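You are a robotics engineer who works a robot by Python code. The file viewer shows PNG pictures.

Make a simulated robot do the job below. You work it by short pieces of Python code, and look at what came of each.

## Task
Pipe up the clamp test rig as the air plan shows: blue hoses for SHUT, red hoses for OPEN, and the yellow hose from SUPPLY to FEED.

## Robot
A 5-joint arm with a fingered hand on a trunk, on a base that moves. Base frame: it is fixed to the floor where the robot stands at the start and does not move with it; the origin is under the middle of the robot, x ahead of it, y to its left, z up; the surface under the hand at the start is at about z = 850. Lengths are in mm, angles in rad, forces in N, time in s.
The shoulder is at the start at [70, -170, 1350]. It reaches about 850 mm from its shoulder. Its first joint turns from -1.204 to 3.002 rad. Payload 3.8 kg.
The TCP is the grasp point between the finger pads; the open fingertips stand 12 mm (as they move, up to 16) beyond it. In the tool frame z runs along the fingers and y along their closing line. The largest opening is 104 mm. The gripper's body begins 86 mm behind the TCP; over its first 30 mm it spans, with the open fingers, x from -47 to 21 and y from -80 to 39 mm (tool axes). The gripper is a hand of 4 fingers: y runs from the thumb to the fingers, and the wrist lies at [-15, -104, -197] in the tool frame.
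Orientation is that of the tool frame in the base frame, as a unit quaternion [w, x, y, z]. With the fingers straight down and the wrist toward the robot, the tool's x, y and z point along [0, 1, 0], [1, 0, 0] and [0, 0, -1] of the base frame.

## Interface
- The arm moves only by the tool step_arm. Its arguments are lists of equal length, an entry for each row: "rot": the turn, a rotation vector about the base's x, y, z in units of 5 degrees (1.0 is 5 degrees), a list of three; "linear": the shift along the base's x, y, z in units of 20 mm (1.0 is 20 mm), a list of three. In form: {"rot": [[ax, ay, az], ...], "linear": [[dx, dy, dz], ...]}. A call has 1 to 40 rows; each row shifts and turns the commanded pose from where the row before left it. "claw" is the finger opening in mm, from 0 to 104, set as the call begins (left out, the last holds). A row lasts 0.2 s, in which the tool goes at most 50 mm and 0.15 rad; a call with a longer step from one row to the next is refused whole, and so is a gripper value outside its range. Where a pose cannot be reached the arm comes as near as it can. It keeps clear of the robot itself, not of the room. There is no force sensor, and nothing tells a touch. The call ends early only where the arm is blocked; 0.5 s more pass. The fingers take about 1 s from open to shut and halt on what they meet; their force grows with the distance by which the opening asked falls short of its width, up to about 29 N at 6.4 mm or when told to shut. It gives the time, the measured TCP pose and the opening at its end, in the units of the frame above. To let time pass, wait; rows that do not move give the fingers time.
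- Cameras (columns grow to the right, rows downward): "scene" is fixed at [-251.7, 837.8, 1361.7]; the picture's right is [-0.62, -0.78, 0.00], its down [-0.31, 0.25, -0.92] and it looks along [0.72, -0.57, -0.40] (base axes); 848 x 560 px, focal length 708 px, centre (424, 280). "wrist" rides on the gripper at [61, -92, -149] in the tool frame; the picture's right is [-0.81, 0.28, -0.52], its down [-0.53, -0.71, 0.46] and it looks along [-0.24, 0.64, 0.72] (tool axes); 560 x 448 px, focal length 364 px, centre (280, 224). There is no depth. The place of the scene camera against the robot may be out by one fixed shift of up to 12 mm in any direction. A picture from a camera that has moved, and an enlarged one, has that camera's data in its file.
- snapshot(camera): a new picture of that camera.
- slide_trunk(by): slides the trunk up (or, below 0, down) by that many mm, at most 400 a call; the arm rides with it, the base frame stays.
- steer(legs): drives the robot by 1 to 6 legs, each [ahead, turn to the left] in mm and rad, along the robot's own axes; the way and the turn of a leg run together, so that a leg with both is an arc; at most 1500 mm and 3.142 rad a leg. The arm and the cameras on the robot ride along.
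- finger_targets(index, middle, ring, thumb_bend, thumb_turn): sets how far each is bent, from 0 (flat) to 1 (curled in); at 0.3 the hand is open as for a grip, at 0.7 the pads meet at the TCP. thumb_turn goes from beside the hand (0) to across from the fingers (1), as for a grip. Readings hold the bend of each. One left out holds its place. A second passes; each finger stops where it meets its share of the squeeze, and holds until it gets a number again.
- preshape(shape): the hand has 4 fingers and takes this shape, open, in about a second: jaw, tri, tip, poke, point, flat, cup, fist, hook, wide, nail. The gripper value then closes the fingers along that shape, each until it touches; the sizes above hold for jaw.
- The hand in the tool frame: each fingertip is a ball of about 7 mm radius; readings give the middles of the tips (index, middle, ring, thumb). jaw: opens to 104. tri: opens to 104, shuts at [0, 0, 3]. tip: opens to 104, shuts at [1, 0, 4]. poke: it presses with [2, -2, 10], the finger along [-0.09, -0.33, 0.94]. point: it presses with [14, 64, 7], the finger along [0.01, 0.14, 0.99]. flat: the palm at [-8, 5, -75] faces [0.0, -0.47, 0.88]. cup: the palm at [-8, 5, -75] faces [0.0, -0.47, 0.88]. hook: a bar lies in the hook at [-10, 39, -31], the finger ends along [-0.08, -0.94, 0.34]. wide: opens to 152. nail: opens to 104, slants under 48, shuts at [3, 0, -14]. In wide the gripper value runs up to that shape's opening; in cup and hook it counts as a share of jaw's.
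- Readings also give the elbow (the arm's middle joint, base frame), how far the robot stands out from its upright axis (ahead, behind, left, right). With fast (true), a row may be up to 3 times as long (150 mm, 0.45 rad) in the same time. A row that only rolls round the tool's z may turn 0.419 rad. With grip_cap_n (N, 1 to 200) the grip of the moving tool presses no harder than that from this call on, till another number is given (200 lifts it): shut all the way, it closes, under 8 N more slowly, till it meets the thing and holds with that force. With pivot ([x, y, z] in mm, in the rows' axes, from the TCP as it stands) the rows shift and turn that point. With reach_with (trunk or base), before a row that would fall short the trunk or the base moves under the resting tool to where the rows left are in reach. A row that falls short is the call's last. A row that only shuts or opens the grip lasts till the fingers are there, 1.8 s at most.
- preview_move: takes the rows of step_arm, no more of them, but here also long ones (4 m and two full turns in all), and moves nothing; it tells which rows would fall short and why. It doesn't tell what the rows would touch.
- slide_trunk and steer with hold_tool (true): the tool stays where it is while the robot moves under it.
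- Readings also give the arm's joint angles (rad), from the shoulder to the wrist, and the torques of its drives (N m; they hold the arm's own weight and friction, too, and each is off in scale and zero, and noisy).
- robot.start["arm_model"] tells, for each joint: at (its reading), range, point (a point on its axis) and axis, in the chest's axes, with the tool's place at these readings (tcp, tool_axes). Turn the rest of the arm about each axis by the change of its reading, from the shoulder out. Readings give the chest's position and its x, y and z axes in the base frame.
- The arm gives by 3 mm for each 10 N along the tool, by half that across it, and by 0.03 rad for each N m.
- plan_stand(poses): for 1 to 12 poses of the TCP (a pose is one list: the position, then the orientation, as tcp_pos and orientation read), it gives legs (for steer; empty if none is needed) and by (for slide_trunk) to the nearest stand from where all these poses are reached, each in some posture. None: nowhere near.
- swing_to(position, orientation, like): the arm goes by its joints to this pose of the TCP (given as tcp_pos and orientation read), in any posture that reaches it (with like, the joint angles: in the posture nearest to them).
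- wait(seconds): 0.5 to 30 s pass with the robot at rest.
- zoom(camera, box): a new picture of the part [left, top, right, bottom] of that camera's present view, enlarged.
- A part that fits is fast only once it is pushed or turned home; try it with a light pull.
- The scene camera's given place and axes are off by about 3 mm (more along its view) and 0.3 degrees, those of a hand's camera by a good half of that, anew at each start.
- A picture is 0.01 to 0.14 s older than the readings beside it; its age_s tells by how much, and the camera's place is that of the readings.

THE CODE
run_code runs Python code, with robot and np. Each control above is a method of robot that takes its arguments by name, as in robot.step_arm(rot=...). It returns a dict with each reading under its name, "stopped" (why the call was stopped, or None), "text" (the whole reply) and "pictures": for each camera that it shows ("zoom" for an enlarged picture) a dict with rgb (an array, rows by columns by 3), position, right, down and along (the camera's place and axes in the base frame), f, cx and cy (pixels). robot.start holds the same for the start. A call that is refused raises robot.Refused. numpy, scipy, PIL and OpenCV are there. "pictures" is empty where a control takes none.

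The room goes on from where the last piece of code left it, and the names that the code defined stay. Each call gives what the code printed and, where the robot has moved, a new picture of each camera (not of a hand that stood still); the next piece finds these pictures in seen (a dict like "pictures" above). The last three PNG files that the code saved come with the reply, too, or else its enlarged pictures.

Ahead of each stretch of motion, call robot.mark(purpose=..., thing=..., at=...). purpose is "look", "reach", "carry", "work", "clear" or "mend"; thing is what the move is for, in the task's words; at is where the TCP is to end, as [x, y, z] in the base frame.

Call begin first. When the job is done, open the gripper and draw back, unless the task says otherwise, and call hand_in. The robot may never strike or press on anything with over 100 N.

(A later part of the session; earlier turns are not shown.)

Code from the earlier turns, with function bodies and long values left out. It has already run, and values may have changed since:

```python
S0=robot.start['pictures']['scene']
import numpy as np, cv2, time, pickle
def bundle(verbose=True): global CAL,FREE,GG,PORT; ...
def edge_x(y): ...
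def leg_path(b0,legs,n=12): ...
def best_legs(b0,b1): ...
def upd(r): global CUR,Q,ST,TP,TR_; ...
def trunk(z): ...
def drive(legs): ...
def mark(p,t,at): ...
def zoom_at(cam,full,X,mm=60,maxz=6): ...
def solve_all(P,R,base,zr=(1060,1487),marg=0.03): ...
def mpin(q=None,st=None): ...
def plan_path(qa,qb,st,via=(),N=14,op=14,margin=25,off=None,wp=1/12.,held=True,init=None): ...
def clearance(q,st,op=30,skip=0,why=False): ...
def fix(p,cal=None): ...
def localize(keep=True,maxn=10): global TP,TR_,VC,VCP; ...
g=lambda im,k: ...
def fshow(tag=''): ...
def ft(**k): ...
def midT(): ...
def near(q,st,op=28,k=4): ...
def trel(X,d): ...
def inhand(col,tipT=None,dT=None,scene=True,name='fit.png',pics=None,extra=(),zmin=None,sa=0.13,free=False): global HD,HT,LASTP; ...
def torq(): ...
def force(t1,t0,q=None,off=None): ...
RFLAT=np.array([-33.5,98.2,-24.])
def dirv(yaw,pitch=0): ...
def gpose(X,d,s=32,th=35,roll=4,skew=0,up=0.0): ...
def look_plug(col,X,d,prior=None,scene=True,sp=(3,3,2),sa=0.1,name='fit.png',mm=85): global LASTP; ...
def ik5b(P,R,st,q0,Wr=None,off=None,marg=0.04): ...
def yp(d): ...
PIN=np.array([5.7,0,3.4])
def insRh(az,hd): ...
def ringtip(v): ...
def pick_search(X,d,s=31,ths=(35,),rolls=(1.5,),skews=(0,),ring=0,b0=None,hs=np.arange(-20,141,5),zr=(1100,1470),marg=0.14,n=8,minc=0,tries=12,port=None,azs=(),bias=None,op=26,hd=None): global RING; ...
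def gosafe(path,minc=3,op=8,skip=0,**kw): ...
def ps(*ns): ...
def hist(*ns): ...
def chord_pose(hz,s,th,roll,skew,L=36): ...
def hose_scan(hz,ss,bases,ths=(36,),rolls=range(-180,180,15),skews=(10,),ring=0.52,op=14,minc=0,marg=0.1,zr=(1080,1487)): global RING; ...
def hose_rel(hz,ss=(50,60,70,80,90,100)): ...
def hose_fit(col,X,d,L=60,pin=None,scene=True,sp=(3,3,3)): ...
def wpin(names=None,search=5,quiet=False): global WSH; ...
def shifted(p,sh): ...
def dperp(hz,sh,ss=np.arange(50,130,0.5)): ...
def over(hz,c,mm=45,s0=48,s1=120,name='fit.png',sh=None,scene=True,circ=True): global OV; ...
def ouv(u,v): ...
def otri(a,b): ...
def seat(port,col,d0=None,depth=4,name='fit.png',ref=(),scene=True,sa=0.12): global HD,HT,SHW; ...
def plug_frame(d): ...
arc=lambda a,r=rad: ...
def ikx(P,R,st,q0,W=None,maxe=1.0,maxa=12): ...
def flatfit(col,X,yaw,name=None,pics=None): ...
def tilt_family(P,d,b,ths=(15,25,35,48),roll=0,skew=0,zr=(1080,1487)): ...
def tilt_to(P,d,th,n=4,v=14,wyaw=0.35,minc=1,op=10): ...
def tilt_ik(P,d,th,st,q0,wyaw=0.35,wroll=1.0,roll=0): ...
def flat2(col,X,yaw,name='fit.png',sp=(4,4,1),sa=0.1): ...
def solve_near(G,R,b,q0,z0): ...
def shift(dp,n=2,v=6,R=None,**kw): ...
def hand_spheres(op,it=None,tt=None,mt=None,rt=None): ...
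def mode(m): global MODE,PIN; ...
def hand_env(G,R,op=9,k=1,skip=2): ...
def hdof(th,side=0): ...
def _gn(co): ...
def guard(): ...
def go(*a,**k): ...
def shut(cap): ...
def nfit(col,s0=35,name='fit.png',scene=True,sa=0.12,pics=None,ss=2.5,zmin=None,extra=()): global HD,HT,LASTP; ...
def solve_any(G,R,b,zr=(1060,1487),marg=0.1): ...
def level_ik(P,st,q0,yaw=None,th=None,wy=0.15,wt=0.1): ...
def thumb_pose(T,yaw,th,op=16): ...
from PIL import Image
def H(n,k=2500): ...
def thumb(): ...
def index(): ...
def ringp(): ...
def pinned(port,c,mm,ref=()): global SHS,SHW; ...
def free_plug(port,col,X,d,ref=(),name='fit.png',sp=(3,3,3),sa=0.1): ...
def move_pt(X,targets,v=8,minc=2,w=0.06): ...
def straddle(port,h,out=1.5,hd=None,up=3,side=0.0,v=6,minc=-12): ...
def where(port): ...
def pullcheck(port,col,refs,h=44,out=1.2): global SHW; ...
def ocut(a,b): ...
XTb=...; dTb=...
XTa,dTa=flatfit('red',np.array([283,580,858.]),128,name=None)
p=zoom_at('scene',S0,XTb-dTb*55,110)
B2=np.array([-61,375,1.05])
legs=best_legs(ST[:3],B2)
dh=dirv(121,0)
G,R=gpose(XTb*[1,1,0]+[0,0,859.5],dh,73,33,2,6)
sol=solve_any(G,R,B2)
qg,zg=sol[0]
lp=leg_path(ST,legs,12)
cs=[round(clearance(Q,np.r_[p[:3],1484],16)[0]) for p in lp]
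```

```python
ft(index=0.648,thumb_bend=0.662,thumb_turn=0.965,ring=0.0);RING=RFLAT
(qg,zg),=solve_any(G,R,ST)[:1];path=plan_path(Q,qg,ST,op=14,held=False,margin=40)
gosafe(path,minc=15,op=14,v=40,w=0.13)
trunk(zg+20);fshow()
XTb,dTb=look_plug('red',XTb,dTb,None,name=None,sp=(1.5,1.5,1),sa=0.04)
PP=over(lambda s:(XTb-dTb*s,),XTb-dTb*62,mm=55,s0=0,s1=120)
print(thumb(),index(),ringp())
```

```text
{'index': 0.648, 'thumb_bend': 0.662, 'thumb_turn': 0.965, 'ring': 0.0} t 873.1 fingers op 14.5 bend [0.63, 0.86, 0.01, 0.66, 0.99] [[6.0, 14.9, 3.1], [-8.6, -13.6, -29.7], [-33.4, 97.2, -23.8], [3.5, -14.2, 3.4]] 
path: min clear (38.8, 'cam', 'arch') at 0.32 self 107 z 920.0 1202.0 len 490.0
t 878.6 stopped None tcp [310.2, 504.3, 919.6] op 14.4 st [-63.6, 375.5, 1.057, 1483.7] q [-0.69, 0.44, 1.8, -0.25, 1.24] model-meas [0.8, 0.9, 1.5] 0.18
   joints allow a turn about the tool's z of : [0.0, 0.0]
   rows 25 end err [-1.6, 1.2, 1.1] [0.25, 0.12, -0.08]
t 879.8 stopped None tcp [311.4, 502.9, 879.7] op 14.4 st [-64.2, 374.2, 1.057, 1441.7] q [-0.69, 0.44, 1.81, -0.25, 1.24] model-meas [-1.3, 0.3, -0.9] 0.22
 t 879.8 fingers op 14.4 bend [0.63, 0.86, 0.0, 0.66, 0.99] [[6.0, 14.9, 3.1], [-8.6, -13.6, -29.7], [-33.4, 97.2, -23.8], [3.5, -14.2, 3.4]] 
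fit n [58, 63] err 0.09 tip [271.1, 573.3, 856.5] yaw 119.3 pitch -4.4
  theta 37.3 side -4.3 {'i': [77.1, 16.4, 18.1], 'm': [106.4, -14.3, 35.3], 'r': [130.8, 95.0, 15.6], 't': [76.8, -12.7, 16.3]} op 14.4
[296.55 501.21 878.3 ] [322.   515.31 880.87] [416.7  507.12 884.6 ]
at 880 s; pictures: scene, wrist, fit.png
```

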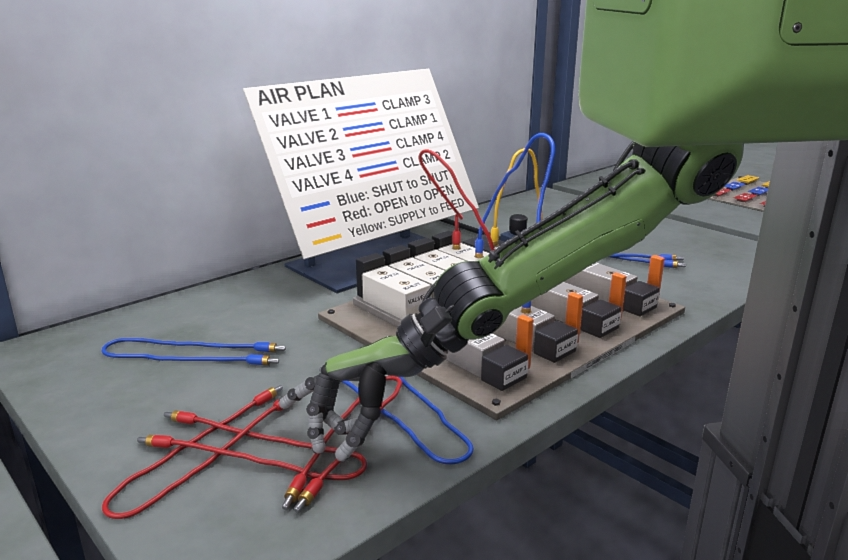

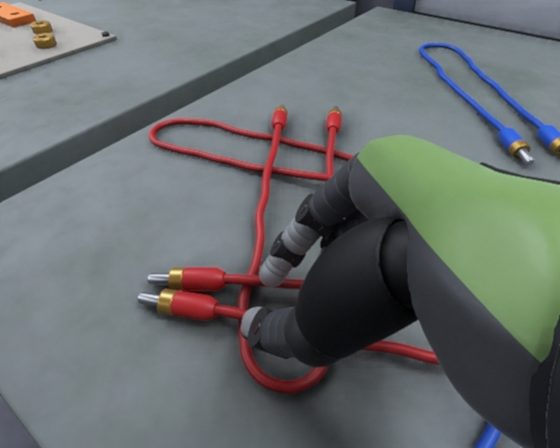

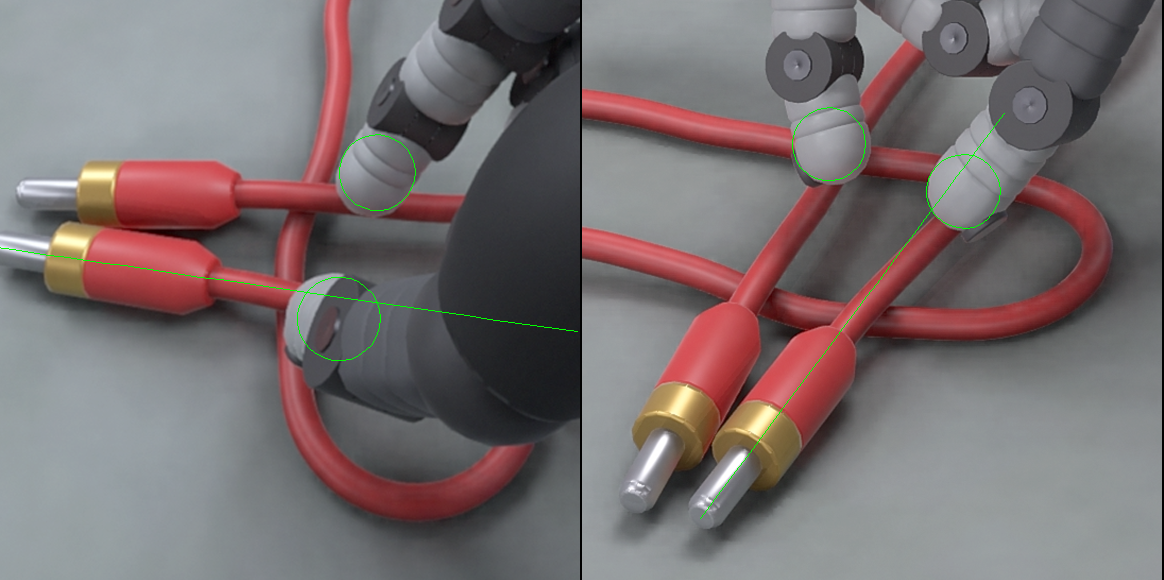

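```python
code='''
def thumb(): return TP+TR_@np.array(CUR['fingertips'][3])
def index(): return TP+TR_@np.array(CUR['fingertips'][0])
def ringp(): return TP+TR_@np.array(CUR['fingertips'][2])
def mid(): return TP+TR_@midT()
def down_to(z):
    """the tips' middle down to z with the trunk"""
    t0=torq();trunk(ST[3]-(mid()[2]-z));print('   F',force(torq(),t0)[0],'thumb',thumb().round(1),'index',index().round(1))
def pinch(i=0.70,t=0.71):
    ft(index=i,thumb_bend=t,thumb_turn=0.965);upd(robot.wait(seconds=0.5));T=np.array(CUR['fingertips']);print('   pinch op',CUR['opening'],'apart',np.linalg.norm(T[0]-T[3]).round(1));return CUR['opening']>1.8
'''
exec(code);open('lib69.py','a').write(code)
dh=dirv(119.5,0);rt=np.cross(dh,[0,0,1])
shift(-rt*4.6+dh*1.0+[0,0,-3],v=6)
down_to(860.0)
if pinch(0.69,0.70):
    m=mpin();move_pt(m,[m+[0,0,5]+dh*1,m+dh*7-rt*4+[0,0,7],m+dh*13-rt*8+[0,0,6.5]],v=8,minc=-2)
PP=over(None,XTb-dTb*50,mm=55)
```

```text
t 881.3 stopped None tcp [306.3, 502.2, 863.4] op 13.9 st [-64.2, 374.0, 1.057, 1427.1] q [-0.7, 0.43, 1.8, -0.24, 1.23] model-meas [-0.8, -0.3, -0.3] 0.04
   F [-0.3  2.5  0.4] thumb [292.  501.8 864.4] index [316.9 514.6 864.6]
{'index': 0.69, 'thumb_bend': 0.7, 'thumb_turn': 0.965} t 882.3 fingers op 3.7 bend [0.69, 0.86, 0.0, 0.69, 0.98] [[6.0, 8.0, 3.8], [-8.6, -13.6, -29.7], [-33.4, 97.2, -23.8], [6.6, -10.2, 3.4]] 
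   pinch op 3.7 apart 18.2
t 884.2 az 112 op 2.2 clear 8
at 884 s; pictures: scene, wrist, fit.png
```

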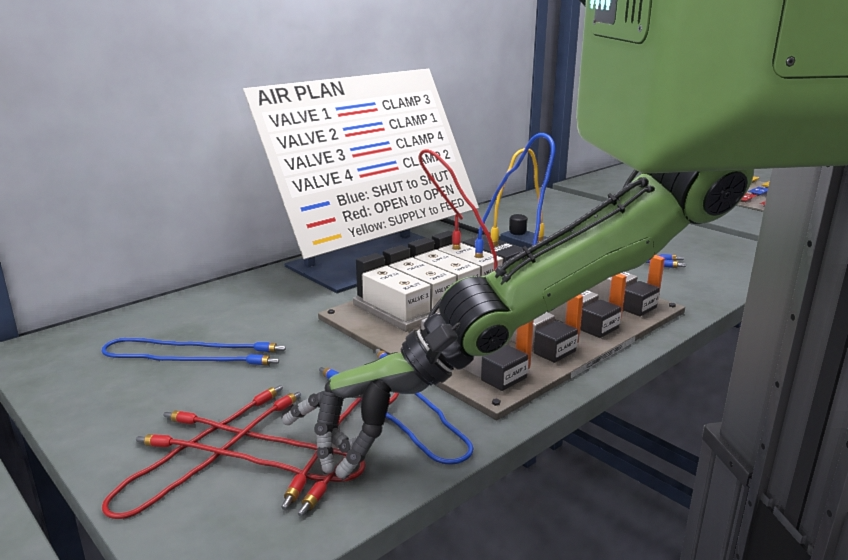

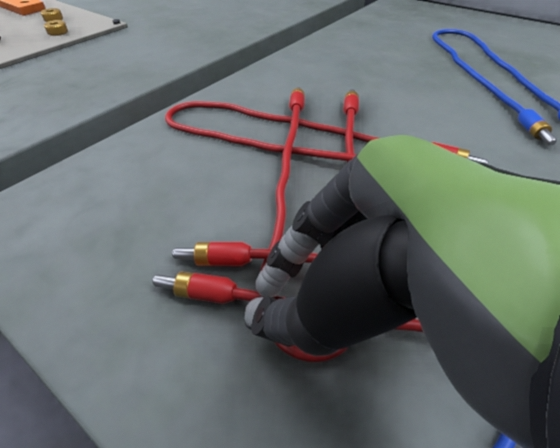

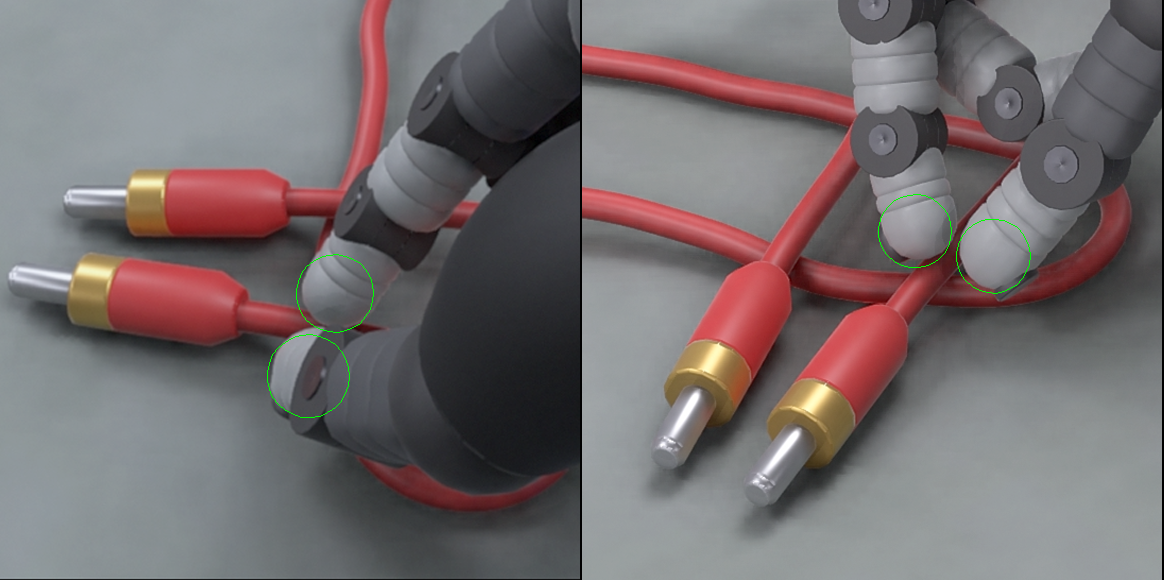

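```python
ft(index=0.645,thumb_bend=0.66,thumb_turn=0.965);upd(robot.wait(seconds=0.5));fshow()
XTb,dTb=look_plug('red',XTb-rt*7+dh*3,dTb,None,name=None,sp=(3,3,1),sa=0.06);XTb,dTb=look_plug('red',XTb,dTb,None,name=None,sp=(1.5,1.5,1),sa=0.04)
PP=over(lambda s:(XTb-dTb*s,),XTb-dTb*55,mm=40,s0=0,s1=120)
f=fix(ouv(900,300)[0]);print(thumb(),index())
```

```text
{'index': 0.645, 'thumb_bend': 0.66, 'thumb_turn': 0.965} t 885.1 fingers op 13.2 bend [0.64, 0.86, 0.0, 0.66, 0.99] [[5.8, 14.9, 3.9], [-8.6, -13.6, -29.7], [-33.4, 97.2, -23.8], [4.3, -13.9, 3.2]] 
 t 885.6 fingers op 13.2 bend [0.64, 0.86, 0.0, 0.66, 0.99] [[5.8, 14.9, 3.9], [-8.6, -13.6, -29.7], [-33.4, 97.2, -23.8], [4.3, -13.9, 3.2]] 
fit n [38, 36] err 0.19 tip [262.1, 572.2, 856.6] yaw 122.1 pitch -4.8
  theta 38.0 side -7.1 {'i': [65.2, 8.2, 5.6], 'm': [93.5, -24.0, 23.3], 'r': [123.0, 84.0, 3.4], 't': [63.3, -20.6, 5.3]} op 13.2
fit n [35, 31] err 0.21 tip [262.1, 572.2, 856.6] yaw 122.1 pitch -4.8
  theta 37.9 side -7.0 {'i': [65.2, 8.3, 5.7], 'm': [93.5, -23.9, 23.3], 'r': [122.9, 84.1, 3.4], 't': [63.3, -20.5, 5.3]} op 13.2
[277.86 508.14 866.76] [303.21 521.86 867.88]
at 886 s; pictures: scene, wrist, fit.png
```

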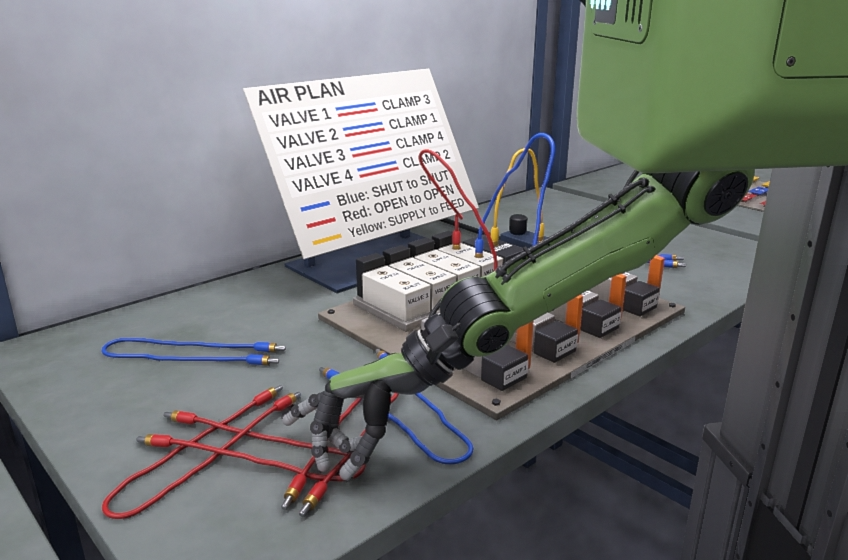

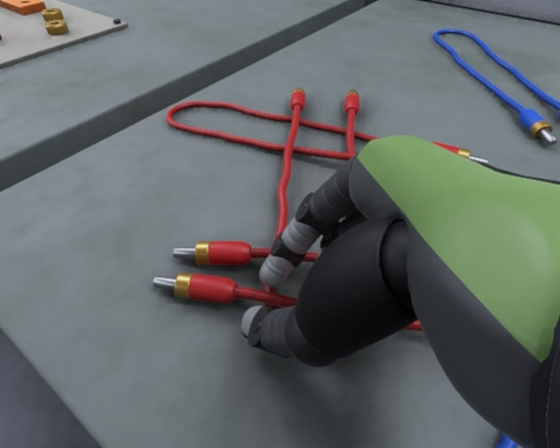

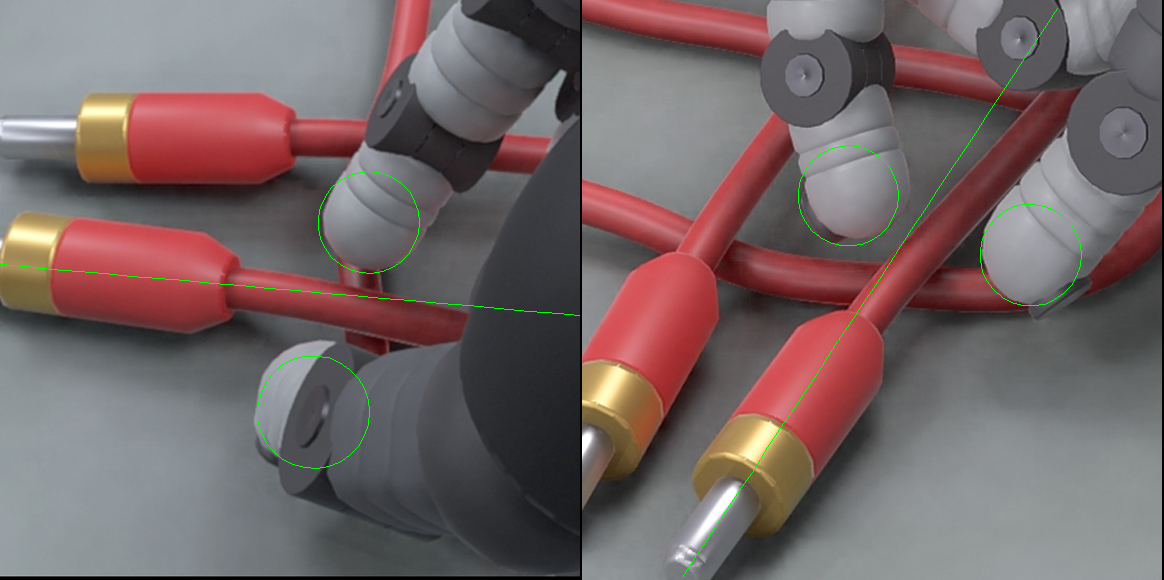

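```python
dh=dirv(121,0);rt=np.cross(dh,[0,0,1]);TREF=torq()
m=mid();move_pt(m,[m+dh*7+rt*2.0+[0,0,0.5],m+dh*9.8+rt*2.3+[0,0,-2.5],m+dh*9.8+rt*2.3+[0,0,859.3-m[2]]],v=6,minc=-3)
print(force(torq(),TREF)[0],thumb(),index(),ringp());fshow();trel(XTb,dTb)
PP=over(lambda s:(XTb-dTb*s,),XTb-dTb*55,mm=36,s0=0,s1=120)
```

```text
t 886.9 az 111 op 13.1 clear 4
[ 0.9 -1.6  3.7] [275.43 517.85 860.05] [301.13 530.66 860.76] [395.82 521.28 865.46]
 t 886.9 fingers op 13.1 bend [0.64, 0.86, 0.0, 0.66, 0.99] [[5.8, 14.9, 3.9], [-8.6, -13.6, -29.7], [-33.4, 97.2, -23.8], [5.2, -13.8, 3.1]] 
  theta 37.8 side -7.6 {'i': [56.1, 11.0, -0.8], 'm': [84.0, -21.4, 16.9], 'r': [114.5, 86.3, -3.0], 't': [53.3, -17.5, -0.6]} op 13.1
at 887 s; pictures: scene, wrist, fit.png
```

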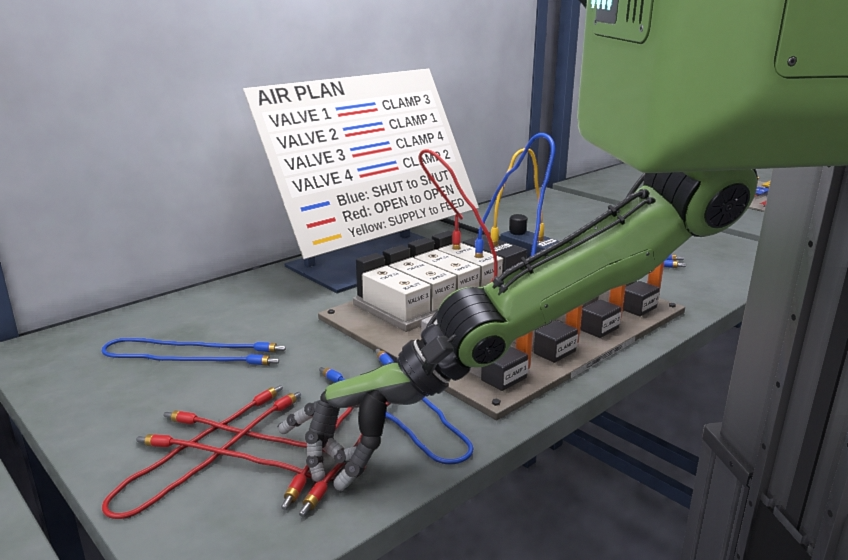

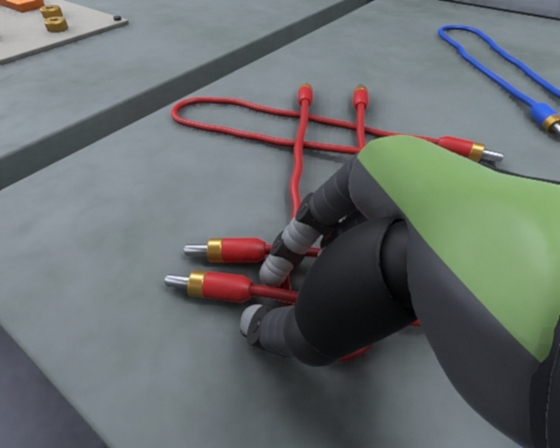

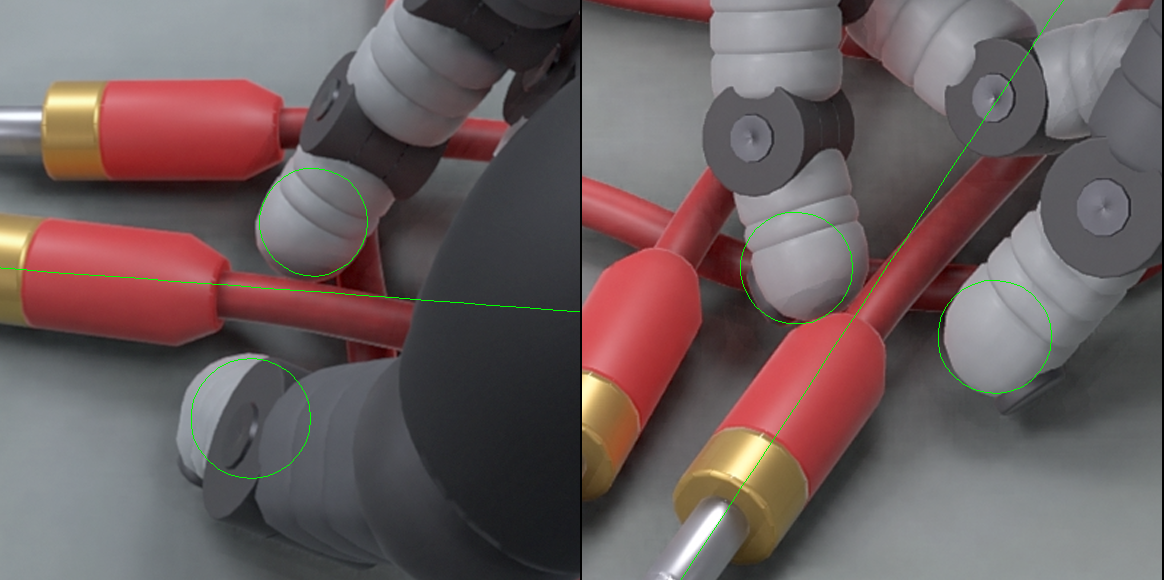

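```python
if pinch():
    mark('carry','red hose to VALVE 3 OPEN',PORT['V3O']+[0,0,62])
    trunk(ST[3]+25);fshow()
    d=dirv(116,-9);X=mid()+d*55
    X,d=inhand('red',TR_.T@(X-TP),TR_.T@d,free=True,name=None,sa=0.15)
PP=over(lambda s:(X-d*s,),mid()-dh*10,mm=50,s0=0,s1=100)
```

```text
{'index': 0.7, 'thumb_bend': 0.71, 'thumb_turn': 0.965} t 888.2 fingers op 2.8 bend [0.66, 0.86, 0.0, 0.71, 0.99] [[6.5, 9.8, 5.1], [-8.6, -13.6, -29.7], [-33.4, 97.2, -23.8], [5.7, -7.3, 2.5]] 
   pinch op 2.7 apart 18.6
t 889.8 stopped None tcp [290.8, 519.1, 884.1] op 2.8 st [-64.1, 373.5, 1.057, 1451.2] q [-0.67, 0.34, 1.82, -0.28, 1.16] model-meas [-1.5, -1.1, 0.3] 0.21
 t 889.8 fingers op 2.8 bend [0.65, 0.86, 0.0, 0.74, 0.99] [[5.6, 11.2, 4.4], [-8.6, -13.6, -29.7], [-33.4, 97.2, -23.8], [5.7, -7.3, 2.5]] 
t 889.8 n [26, 61] tip [261.0, 572.0, 872.8] yaw/pitch 120 -11.5 | theta 44.4 side -6.0 op 2.8 s/y/deep {'i': [55.9, 10.9, -0.6], 'm': [87.1, -18.3, -12.8], 'r': [112.1, 91.8, 0.4], 't': [55.2, -7.7, -0.6]}
at 890 s; pictures: scene, wrist, fit.png
```

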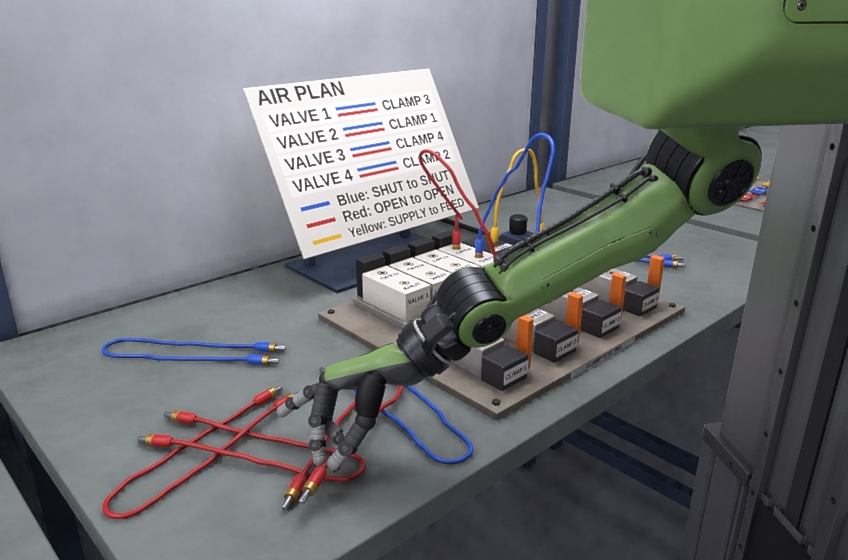

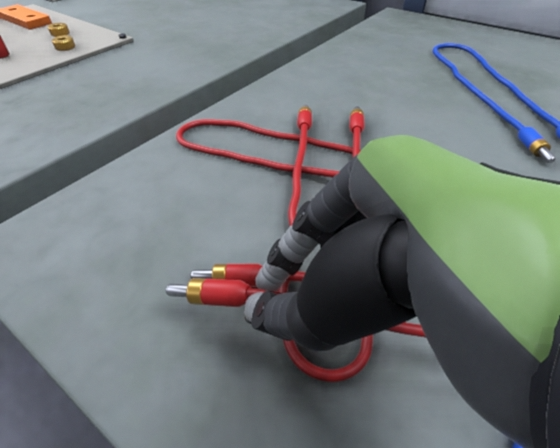

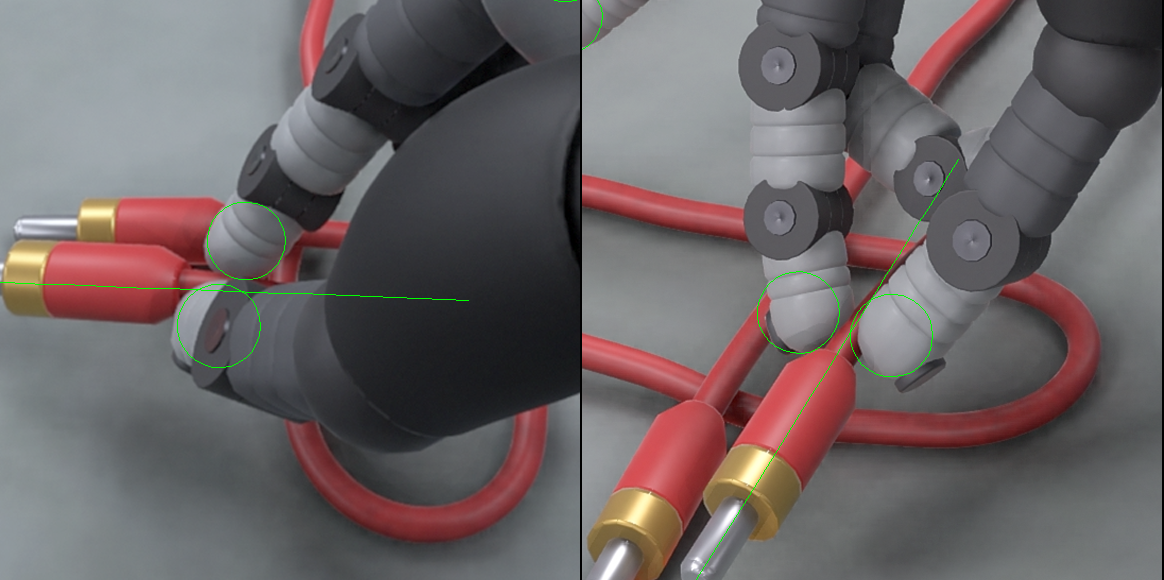

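```python
trunk(ST[3]+10)
T=np.array([ringtip(v) for v in (0,0.2,0.37,0.5,0.6,0.68,0.76)])@TR_.T+TP;print(T.round())
ft(ring=0.79);upd(robot.wait(seconds=1.0));fshow();RING=np.array(CUR['fingertips'][2])
d=dirv(112,-12);X=mid()+d*55
X,d=inhand('red',TR_.T@(X-TP),TR_.T@d,free=True,name=None,sa=0.18)
PP=over(lambda s:(X-d*s,),mid()-dh*15,mm=55,s0=0,s1=100)
```

```text
t 890.7 stopped None tcp [290.5, 518.9, 894.4] op 2.8 st [-63.7, 374.0, 1.057, 1460.9] q [-0.67, 0.34, 1.82, -0.28, 1.16] model-meas [-1.3, -1.1, -1.6] 0.17
[[397. 523. 901.]
 [374. 524. 881.]
 [345. 516. 874.]
 [326. 508. 876.]
 [315. 502. 881.]
 [306. 498. 885.]
 [297. 493. 889.]]
{'ring': 0.79} t 892.0 fingers op 2.7 bend [0.65, 0.86, 0.38, 0.74, 0.99] [[5.6, 11.2, 4.4], [-8.6, -13.6, -29.7], [-32.6, 48.1, 4.2], [5.8, -6.0, 3.1]] 
 t 893.0 fingers op 2.3 bend [0.65, 0.86, 0.74, 0.7, 0.99] [[6.0, 12.3, 4.4], [-8.6, -13.6, -29.7], [-26.3, -2.5, -7.8], [5.8, -6.0, 3.1]] 
t 893.0 n [22, 72] tip [266.4, 574.0, 878.3] yaw/pitch 115 -15.8 | theta 49.1 side -0.5 op 2.3 s/y/deep {'i': [55.2, 11.6, -1.3], 'm': [90.3, -15.0, -11.6], 'r': [85.4, -2.8, 15.7], 't': [56.1, -6.8, -1.3]}
at 894 s; pictures: scene, wrist, fit.png
```

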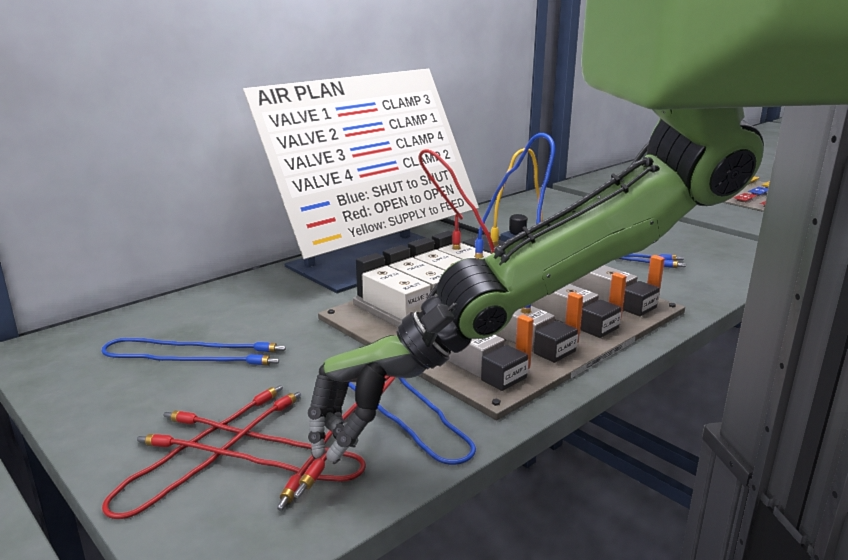

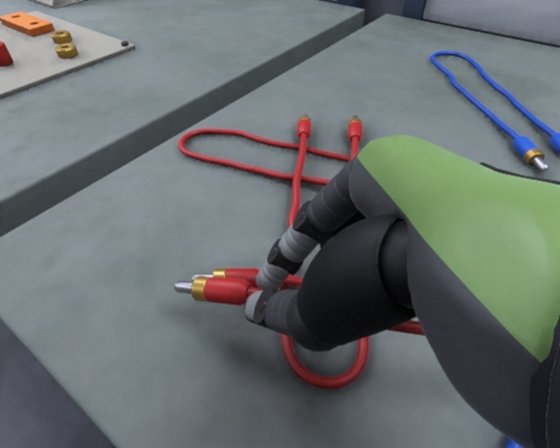

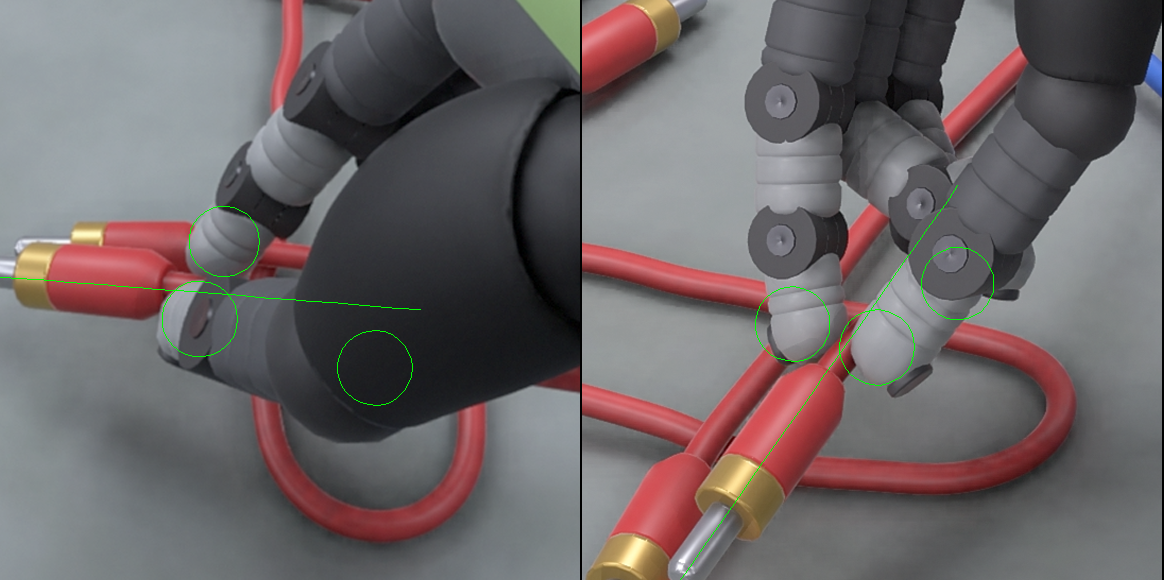

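```python
pinch();fshow();RING=np.array(CUR['fingertips'][2])
hd=hdof(43,0)
for b in ((-63,374,0.75),(-63,374,0.615),(-63,374,0.5),(-63,374,0.4),(-141,427,0.52)):
  b=np.array(b,float)
  for az in (-110,-100,-90,-80,-70):
    row=[]
    for h_,hh in ((hd,58),(hdof(31,-1),34)):
        R=insRh(az,h_);row+=[(q.round(2).tolist(),round(z),[(n[0],n[1],round(n[2])) for n in near(q,np.r_[b,z],6,3)]) for q,z in solve_all(PORT['V3O']+[0,0,hh]-R@PIN,R,b,(1100,1487),0.08)]
    if row: print(b[2],az,row)
```

```text
{'index': 0.7, 'thumb_bend': 0.71, 'thumb_turn': 0.965} t 894.7 fingers op 2.8 bend [0.67, 0.87, 0.78, 0.69, 0.99] [[6.0, 8.7, 4.6], [-9.1, -15.0, -32.6], [-24.5, -8.8, -15.1], [5.5, -8.8, 2.9]] 
   pinch op 2.8 apart 17.3
 t 895.2 fingers op 2.8 bend [0.67, 0.87, 0.78, 0.69, 0.99] [[5.8, 8.3, 5.3], [-9.1, -15.0, -32.6], [-24.5, -8.8, -15.1], [5.5, -8.8, 2.9]] 
0.75 -110 [([0.03, 0.98, 1.5, -1.76, 0.65], 1341, [('rtip', 'arch', 13), ('palm2', 'arch', 21), ('rdip', 'arch', 24)])]
0.75 -100 [([-0.1, 0.98, 1.54, -1.59, 0.66], 1373, [('rtip', 'arch', 13), ('palm2', 'arch', 13), ('flange', 'arch', 16)]), ([-0.02, 1.15, 1.73, -1.9, 0.46], 1218, [('fa', 'arch', 0), ('fa', 'arch', 5), ('fa', 'arch', 7)])]
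0.75 -90 [([-0.23, 1.02, 1.59, -1.42, 0.68], 1394, [('palm2', 'arch', 6), ('flange', 'arch', 6), ('rtip', 'arch', 13)]), ([-0.22, 1.16, 1.77, -1.7, 0.57], 1267, [('fa', 'arch', 13), ('idip', 'sol3', 18), ('itip', 'sol3', 18)])]
0.75 -80 [([-0.38, 1.08, 1.64, -1.25, 0.73], 1404, [('flange', 'arch', -6), ('palm2', 'arch', 0), ('wr1', 'arch', 5)]), ([-0.42, 1.24, 1.81, -1.52, 0.7], 1294, [('itip', 'sol3', 18), ('idip', 'sol3', 19), ('rtip', 'arch', 23)])]
0.75 -70 [([-0.58, 1.22, 1.69, -1.09, 0.86], 1401, [('flange', 'arch', -22), ('wr1', 'arch', -6), ('palm2', 'arch', -3)]), ([-0.71, 1.44, 1.85, -1.35, 0.97], 1308, [('flange', 'arch', 15), ('wr1', 'arch', 17), ('itip', 'sol3', 19)])]
0.615 -90 [([0.05, 0.98, 1.77, -1.64, 0.37], 1293, [('palm2', 'arch', 6), ('flange', 'arch', 6), ('rtip', 'arch', 13)])]
0.615 -80 [([-0.11, 1.0, 1.76, -1.4, 0.41], 1339, [('flange', 'arch', -6), ('palm2', 'arch', 0), ('wr1', 'arch', 5)]), ([-0.01, 1.14, 1.95, -1.69, 0.25], 1187, [('fa', 'arch', 1), ('fa', 'arch', 5), ('fa', 'arch', 16)])]
0.615 -70 [([-0.25, 1.04, 1.75, -1.17, 0.44], 1367, [('flange', 'arch', -22), ('wr1', 'arch', -6), ('palm2', 'arch', -3)]), ([-0.27, 1.24, 1.96, -1.44, 0.44], 1238, [('fa', 'arch', 9), ('flange', 'arch', 15), ('wr1', 'arch', 17)])]
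0.5 -80 [([0.21, 0.88, 1.87, -1.6, 0.06], 1247, [('flange', 'arch', -6), ('palm2', 'arch', 0), ('wr1', 'arch', 5)])]
0.5 -70 [([0.01, 0.88, 1.81, -1.28, 0.11], 1323, [('flange', 'arch', -22), ('wr1', 'arch', -6), ('palm2', 'arch', -3)]), ([0.18, 1.01, 2.03, -1.6, -0.07], 1150, [('fa', 'arch', -12), ('fa', 'lever2', -2), ('fa', 'lever2', 3)])]
0.4 -70 [([0.25, 0.74, 1.87, -1.44, -0.16], 1261, [('flange', 'arch', -22), ('wr1', 'arch', -6), ('palm2', 'arch', -3)])]
0.52 -80 [([0.32, 0.87, 1.43, -1.25, -0.01], 1287, [('flange', 'arch', -6), ('palm2', 'arch', 0), ('wr1', 'arch', 5)])]
0.52 -70 [([0.19, 0.82, 1.31, -0.91, -0.02], 1374, [('flange', 'arch', -22), ('wr1', 'arch', -6), ('palm2', 'arch', -3)]), ([0.23, 1.0, 1.63, -1.24, -0.1], 1192, [('flange', 'arch', 15), ('wr1', 'arch', 17), ('itip', 'sol3', 19)])]
at 895 s; pictures: scene, wrist
```

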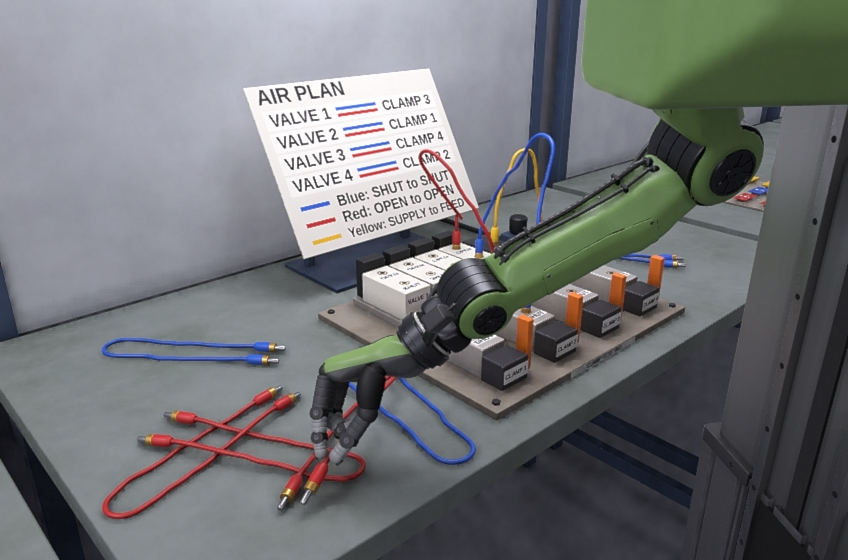

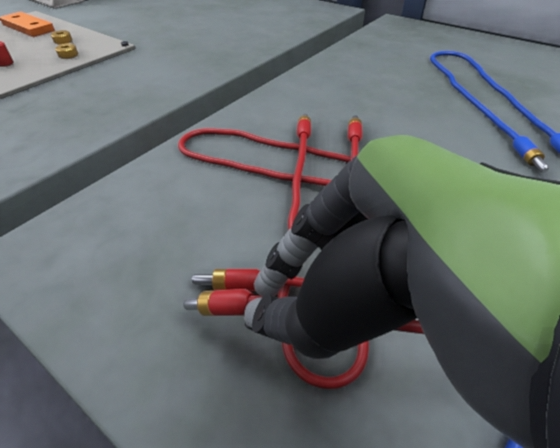

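```python
d=dirv(116,-24);X=mid()+d*56
X,d=inhand('red',TR_.T@(X-TP),TR_.T@d,free=True,name=None,sa=0.15)
PP=over(lambda s:(X-d*s,),mid()+dh*5,mm=33,s0=0,s1=100)
```

```text
t 895.2 n [16, 56] tip [266.2, 568.0, 865.7] yaw/pitch 115 -28.2 | theta 61.4 side -1.0 op 2.8 s/y/deep {'i': [54.8, 10.1, -2.6], 'm': [94.9, -14.1, -6.4], 'r': [87.0, -6.7, 15.2], 't': [56.8, -7.1, -2.6]}
at 895 s; pictures: fit.png
```

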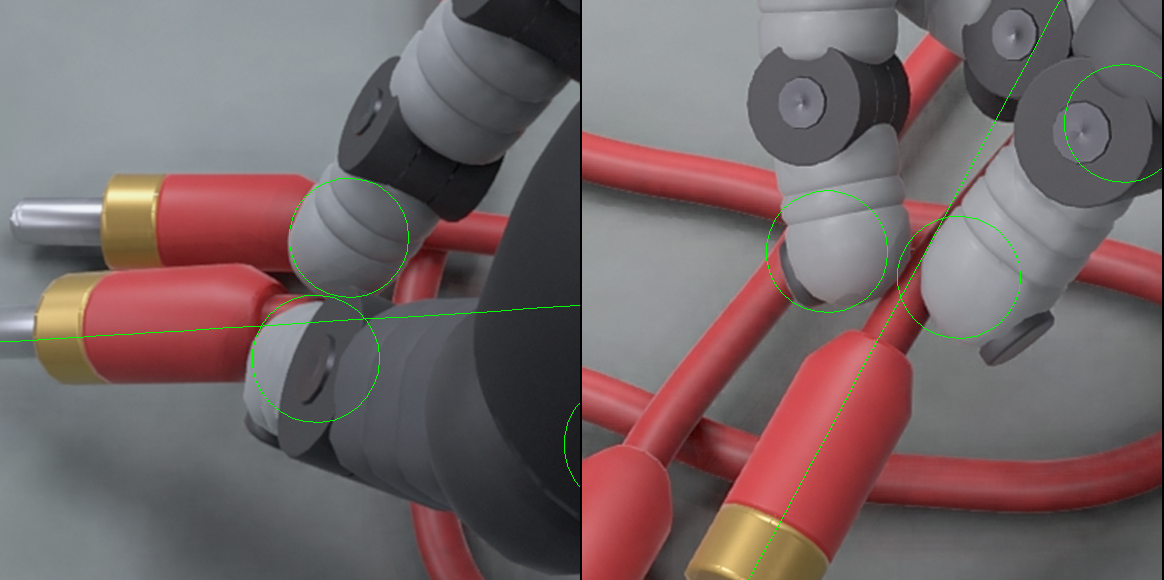

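```python
ft(ring=0.755);upd(robot.wait(seconds=0.5));fshow();RING=np.array(CUR['fingertips'][2])
d=dirv(116,-22);X=mid()+d*56
X,d=inhand('red',TR_.T@(X-TP),TR_.T@d,free=True,name=None,sa=0.15)
PP=over(lambda s:(X-d*s,),mid()+dh*5,mm=33,s0=0,s1=100)
```

```text
{'ring': 0.755} t 896.0 fingers op 2.3 bend [0.68, 0.86, 0.75, 0.69, 0.99] [[5.8, 8.3, 5.3], [-9.0, -13.7, -29.7], [-26.3, -4.5, -8.5], [5.5, -8.8, 2.9]] 
 t 896.5 fingers op 2.3 bend [0.68, 0.86, 0.75, 0.69, 0.99] [[5.8, 8.3, 5.3], [-9.0, -13.7, -29.7], [-26.3, -4.5, -8.5], [5.5, -8.8, 2.9]] 
t 896.5 n [15, 65] tip [263.9, 568.4, 866.5] yaw/pitch 117 -26.4 | theta 59.6 side -3.1 op 2.3 s/y/deep {'i': [55.9, 9.9, -3.0], 'm': [92.4, -14.3, -6.6], 'r': [83.3, -3.2, 18.5], 't': [57.2, -7.3, -3.0]}
at 897 s; pictures: scene, wrist, fit.png
```

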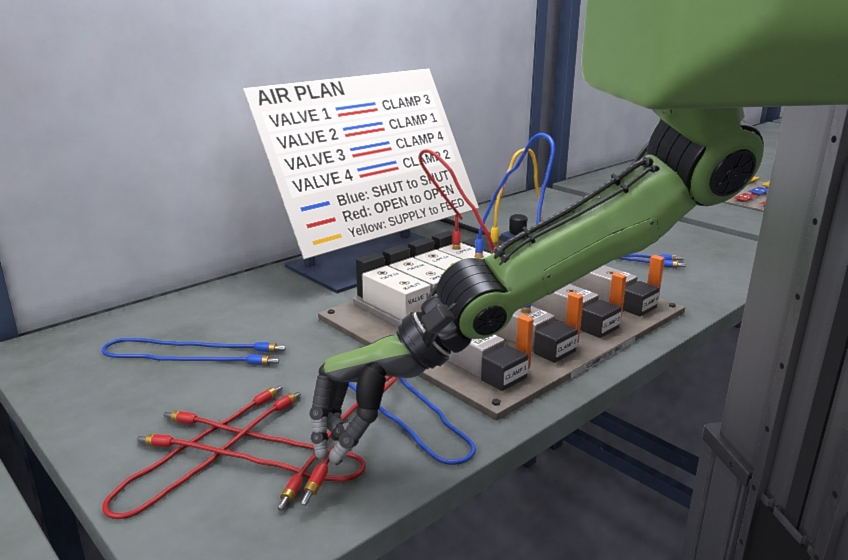

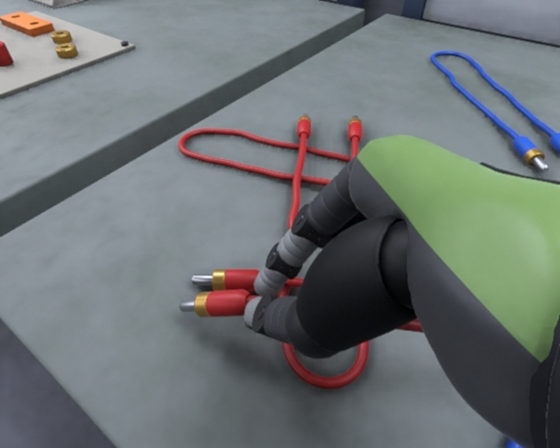

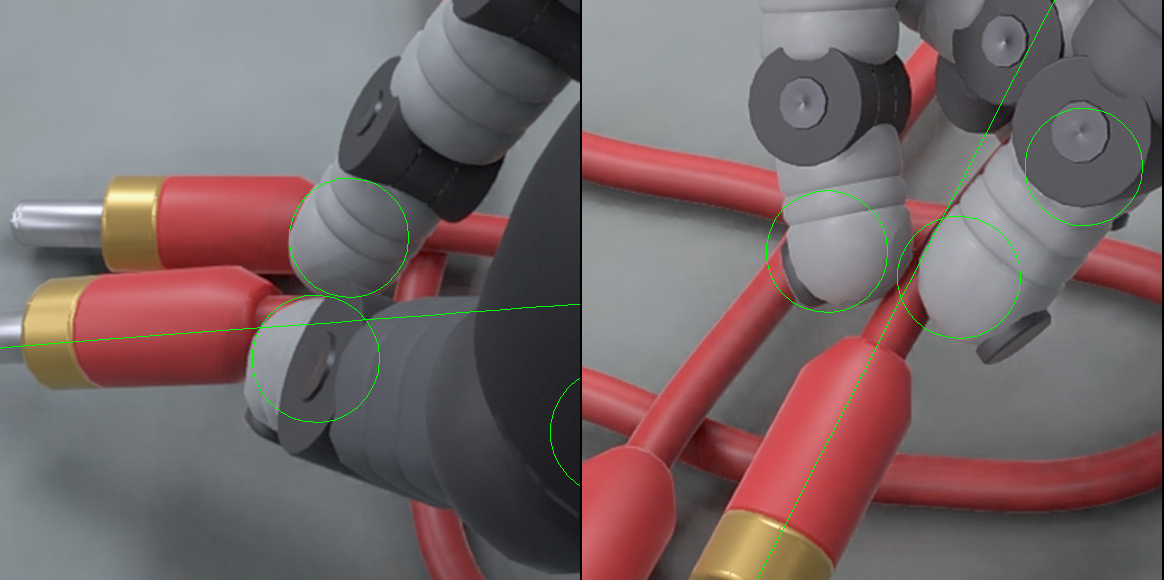

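```python
print(mpin(),edge_x(np.array([500.,560.,620.])))
for z in (1461,1440,1420):
  for th in (10,15,20):
    q,e,inf=tilt_ik(np.array([286,526,861.]),dirv(117,0),th,np.r_[ST[:3],z],Q);print(z,th,q.round(2),round(e,1),inf,near(q,np.r_[ST[:3],z],6,4),round(clearance(q,np.r_[ST[:3],z],6)[1]))
```

```text
[287.24 523.93 893.56] [204.5 201.2 197.9]
1461 10 [-0.54  0.25  1.83 -0.66  0.69] 0.0 {'th': 11, 'side': 9, 'roll': -1} [('itip', 'table', 2.4), ('ttip', 'table', 2.8), ('rtip', 'table', 7.1), ('rdip', 'table', 12.8)] 78
1461 15 [-0.56  0.26  1.82 -0.59  0.8 ] 0.0 {'th': 16, 'side': 6, 'roll': -1} [('itip', 'table', 2.6), ('ttip', 'table', 2.7), ('rtip', 'table', 4.4), ('rdip', 'table', 10.1)] 79
1461 20 [-0.58  0.27  1.79 -0.5   0.9 ] 0.0 {'th': 20, 'side': 2, 'roll': 0} [('rtip', 'table', 1.6), ('ttip', 'table', 2.6), ('itip', 'table', 2.7), ('rdip', 'table', 7.3)] 79
1440 10 [-0.57  0.27  1.92 -0.73  0.71] 0.0 {'th': 11, 'side': 9, 'roll': -1} [('itip', 'table', 2.4), ('ttip', 'table', 2.8), ('rtip', 'table', 7.1), ('rdip', 'table', 12.8)] 81
1440 15 [-0.59  0.29  1.9  -0.65  0.82] 0.0 {'th': 16, 'side': 6, 'roll': -1} [('itip', 'table', 2.6), ('ttip', 'table', 2.7), ('rtip', 'table', 4.4), ('rdip', 'table', 10.1)] 82
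1440 20 [-0.61  0.3   1.88 -0.57  0.93] 0.0 {'th': 20, 'side': 2, 'roll': 0} [('rtip', 'table', 1.6), ('ttip', 'table', 2.7), ('itip', 'table', 2.7), ('rdip', 'table', 7.3)] 83
1420 10 [-0.58  0.3   2.   -0.79  0.74] 0.0 {'th': 11, 'side': 9, 'roll': -1} [('itip', 'table', 2.4), ('ttip', 'table', 2.8), ('rtip', 'table', 7.1), ('rdip', 'table', 12.9)] 84
1420 15 [-0.61  0.31  1.98 -0.71  0.85] 0.0 {'th': 15, 'side': 5, 'roll': -1} [('itip', 'table', 2.6), ('ttip', 'table', 2.7), ('rtip', 'table', 4.5), ('rdip', 'table', 10.2)] 85
1420 20 [-0.63  0.32  1.96 -0.63  0.95] 0.0 {'th': 20, 'side': 2, 'roll': 0} [('rtip', 'table', 1.7), ('ttip', 'table', 2.7), ('itip', 'table', 2.7), ('rdip', 'table', 7.3)] 87
at 897 s; pictures: none, as the robot has not moved
```

```python
mark('mend','red hose, deeper pinch',[286,526,862])
tilt_to(np.array([285,528,866.]),dirv(117,0),13,n=4,v=10,minc=1,op=4);upd(robot.wait(seconds=0.5));fshow()
d=dirv(114,-10);X=mid()+d*56
X,d=inhand('red',TR_.T@(X-TP),TR_.T@d,free=True,name=None,sa=0.15)
PP=over(lambda s:(X-d*s,),mid(),mm=40,s0=0,s1=100);print(thumb(),index(),ringp())
```

```text
{'th': 14, 'side': 7, 'roll': -1} [-0.56  0.26  1.84 -0.63  0.75]
path: min clear (5.5, 'itip', 'table') at 0.9 self 78 z 866.0 893.0 len 29.0
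t 898.0 stopped None tcp [286.9, 523.6, 868.5] op 1.7 st [-63.5, 374.0, 1.057, 1460.8] q [-0.56, 0.26, 1.84, -0.64, 0.76] model-meas [0.5, -1.5, -1.0] 0.15
   joints allow a turn about the tool's z of : [0.0, 0.0]
   rows 6 end err [-1.7, 0.8, 0.6] [0.19, 0.12, -0.25]
 t 898.5 fingers op 1.7 bend [0.68, 0.86, 0.75, 0.69, 0.99] [[5.8, 8.3, 5.3], [-9.0, -13.7, -29.7], [-26.3, -4.5, -8.5], [5.5, -8.8, 2.9]] 
t 898.5 n [23, 54] tip [255.7, 573.1, 857.9] yaw/pitch 118 -3.7 | theta 17.8 side 5.6 op 1.7 s/y/deep {'i': [51.0, 10.6, -4.8], 'm': [77.8, -12.4, -30.9], 'r': [86.8, 1.0, -6.9], 't': [53.7, -6.4, -4.8]}
[276.01 523.57 866.99] [289.65 533.84 864.43] [298.42 498.14 870.19]
at 899 s; pictures: scene, wrist, fit.png
```

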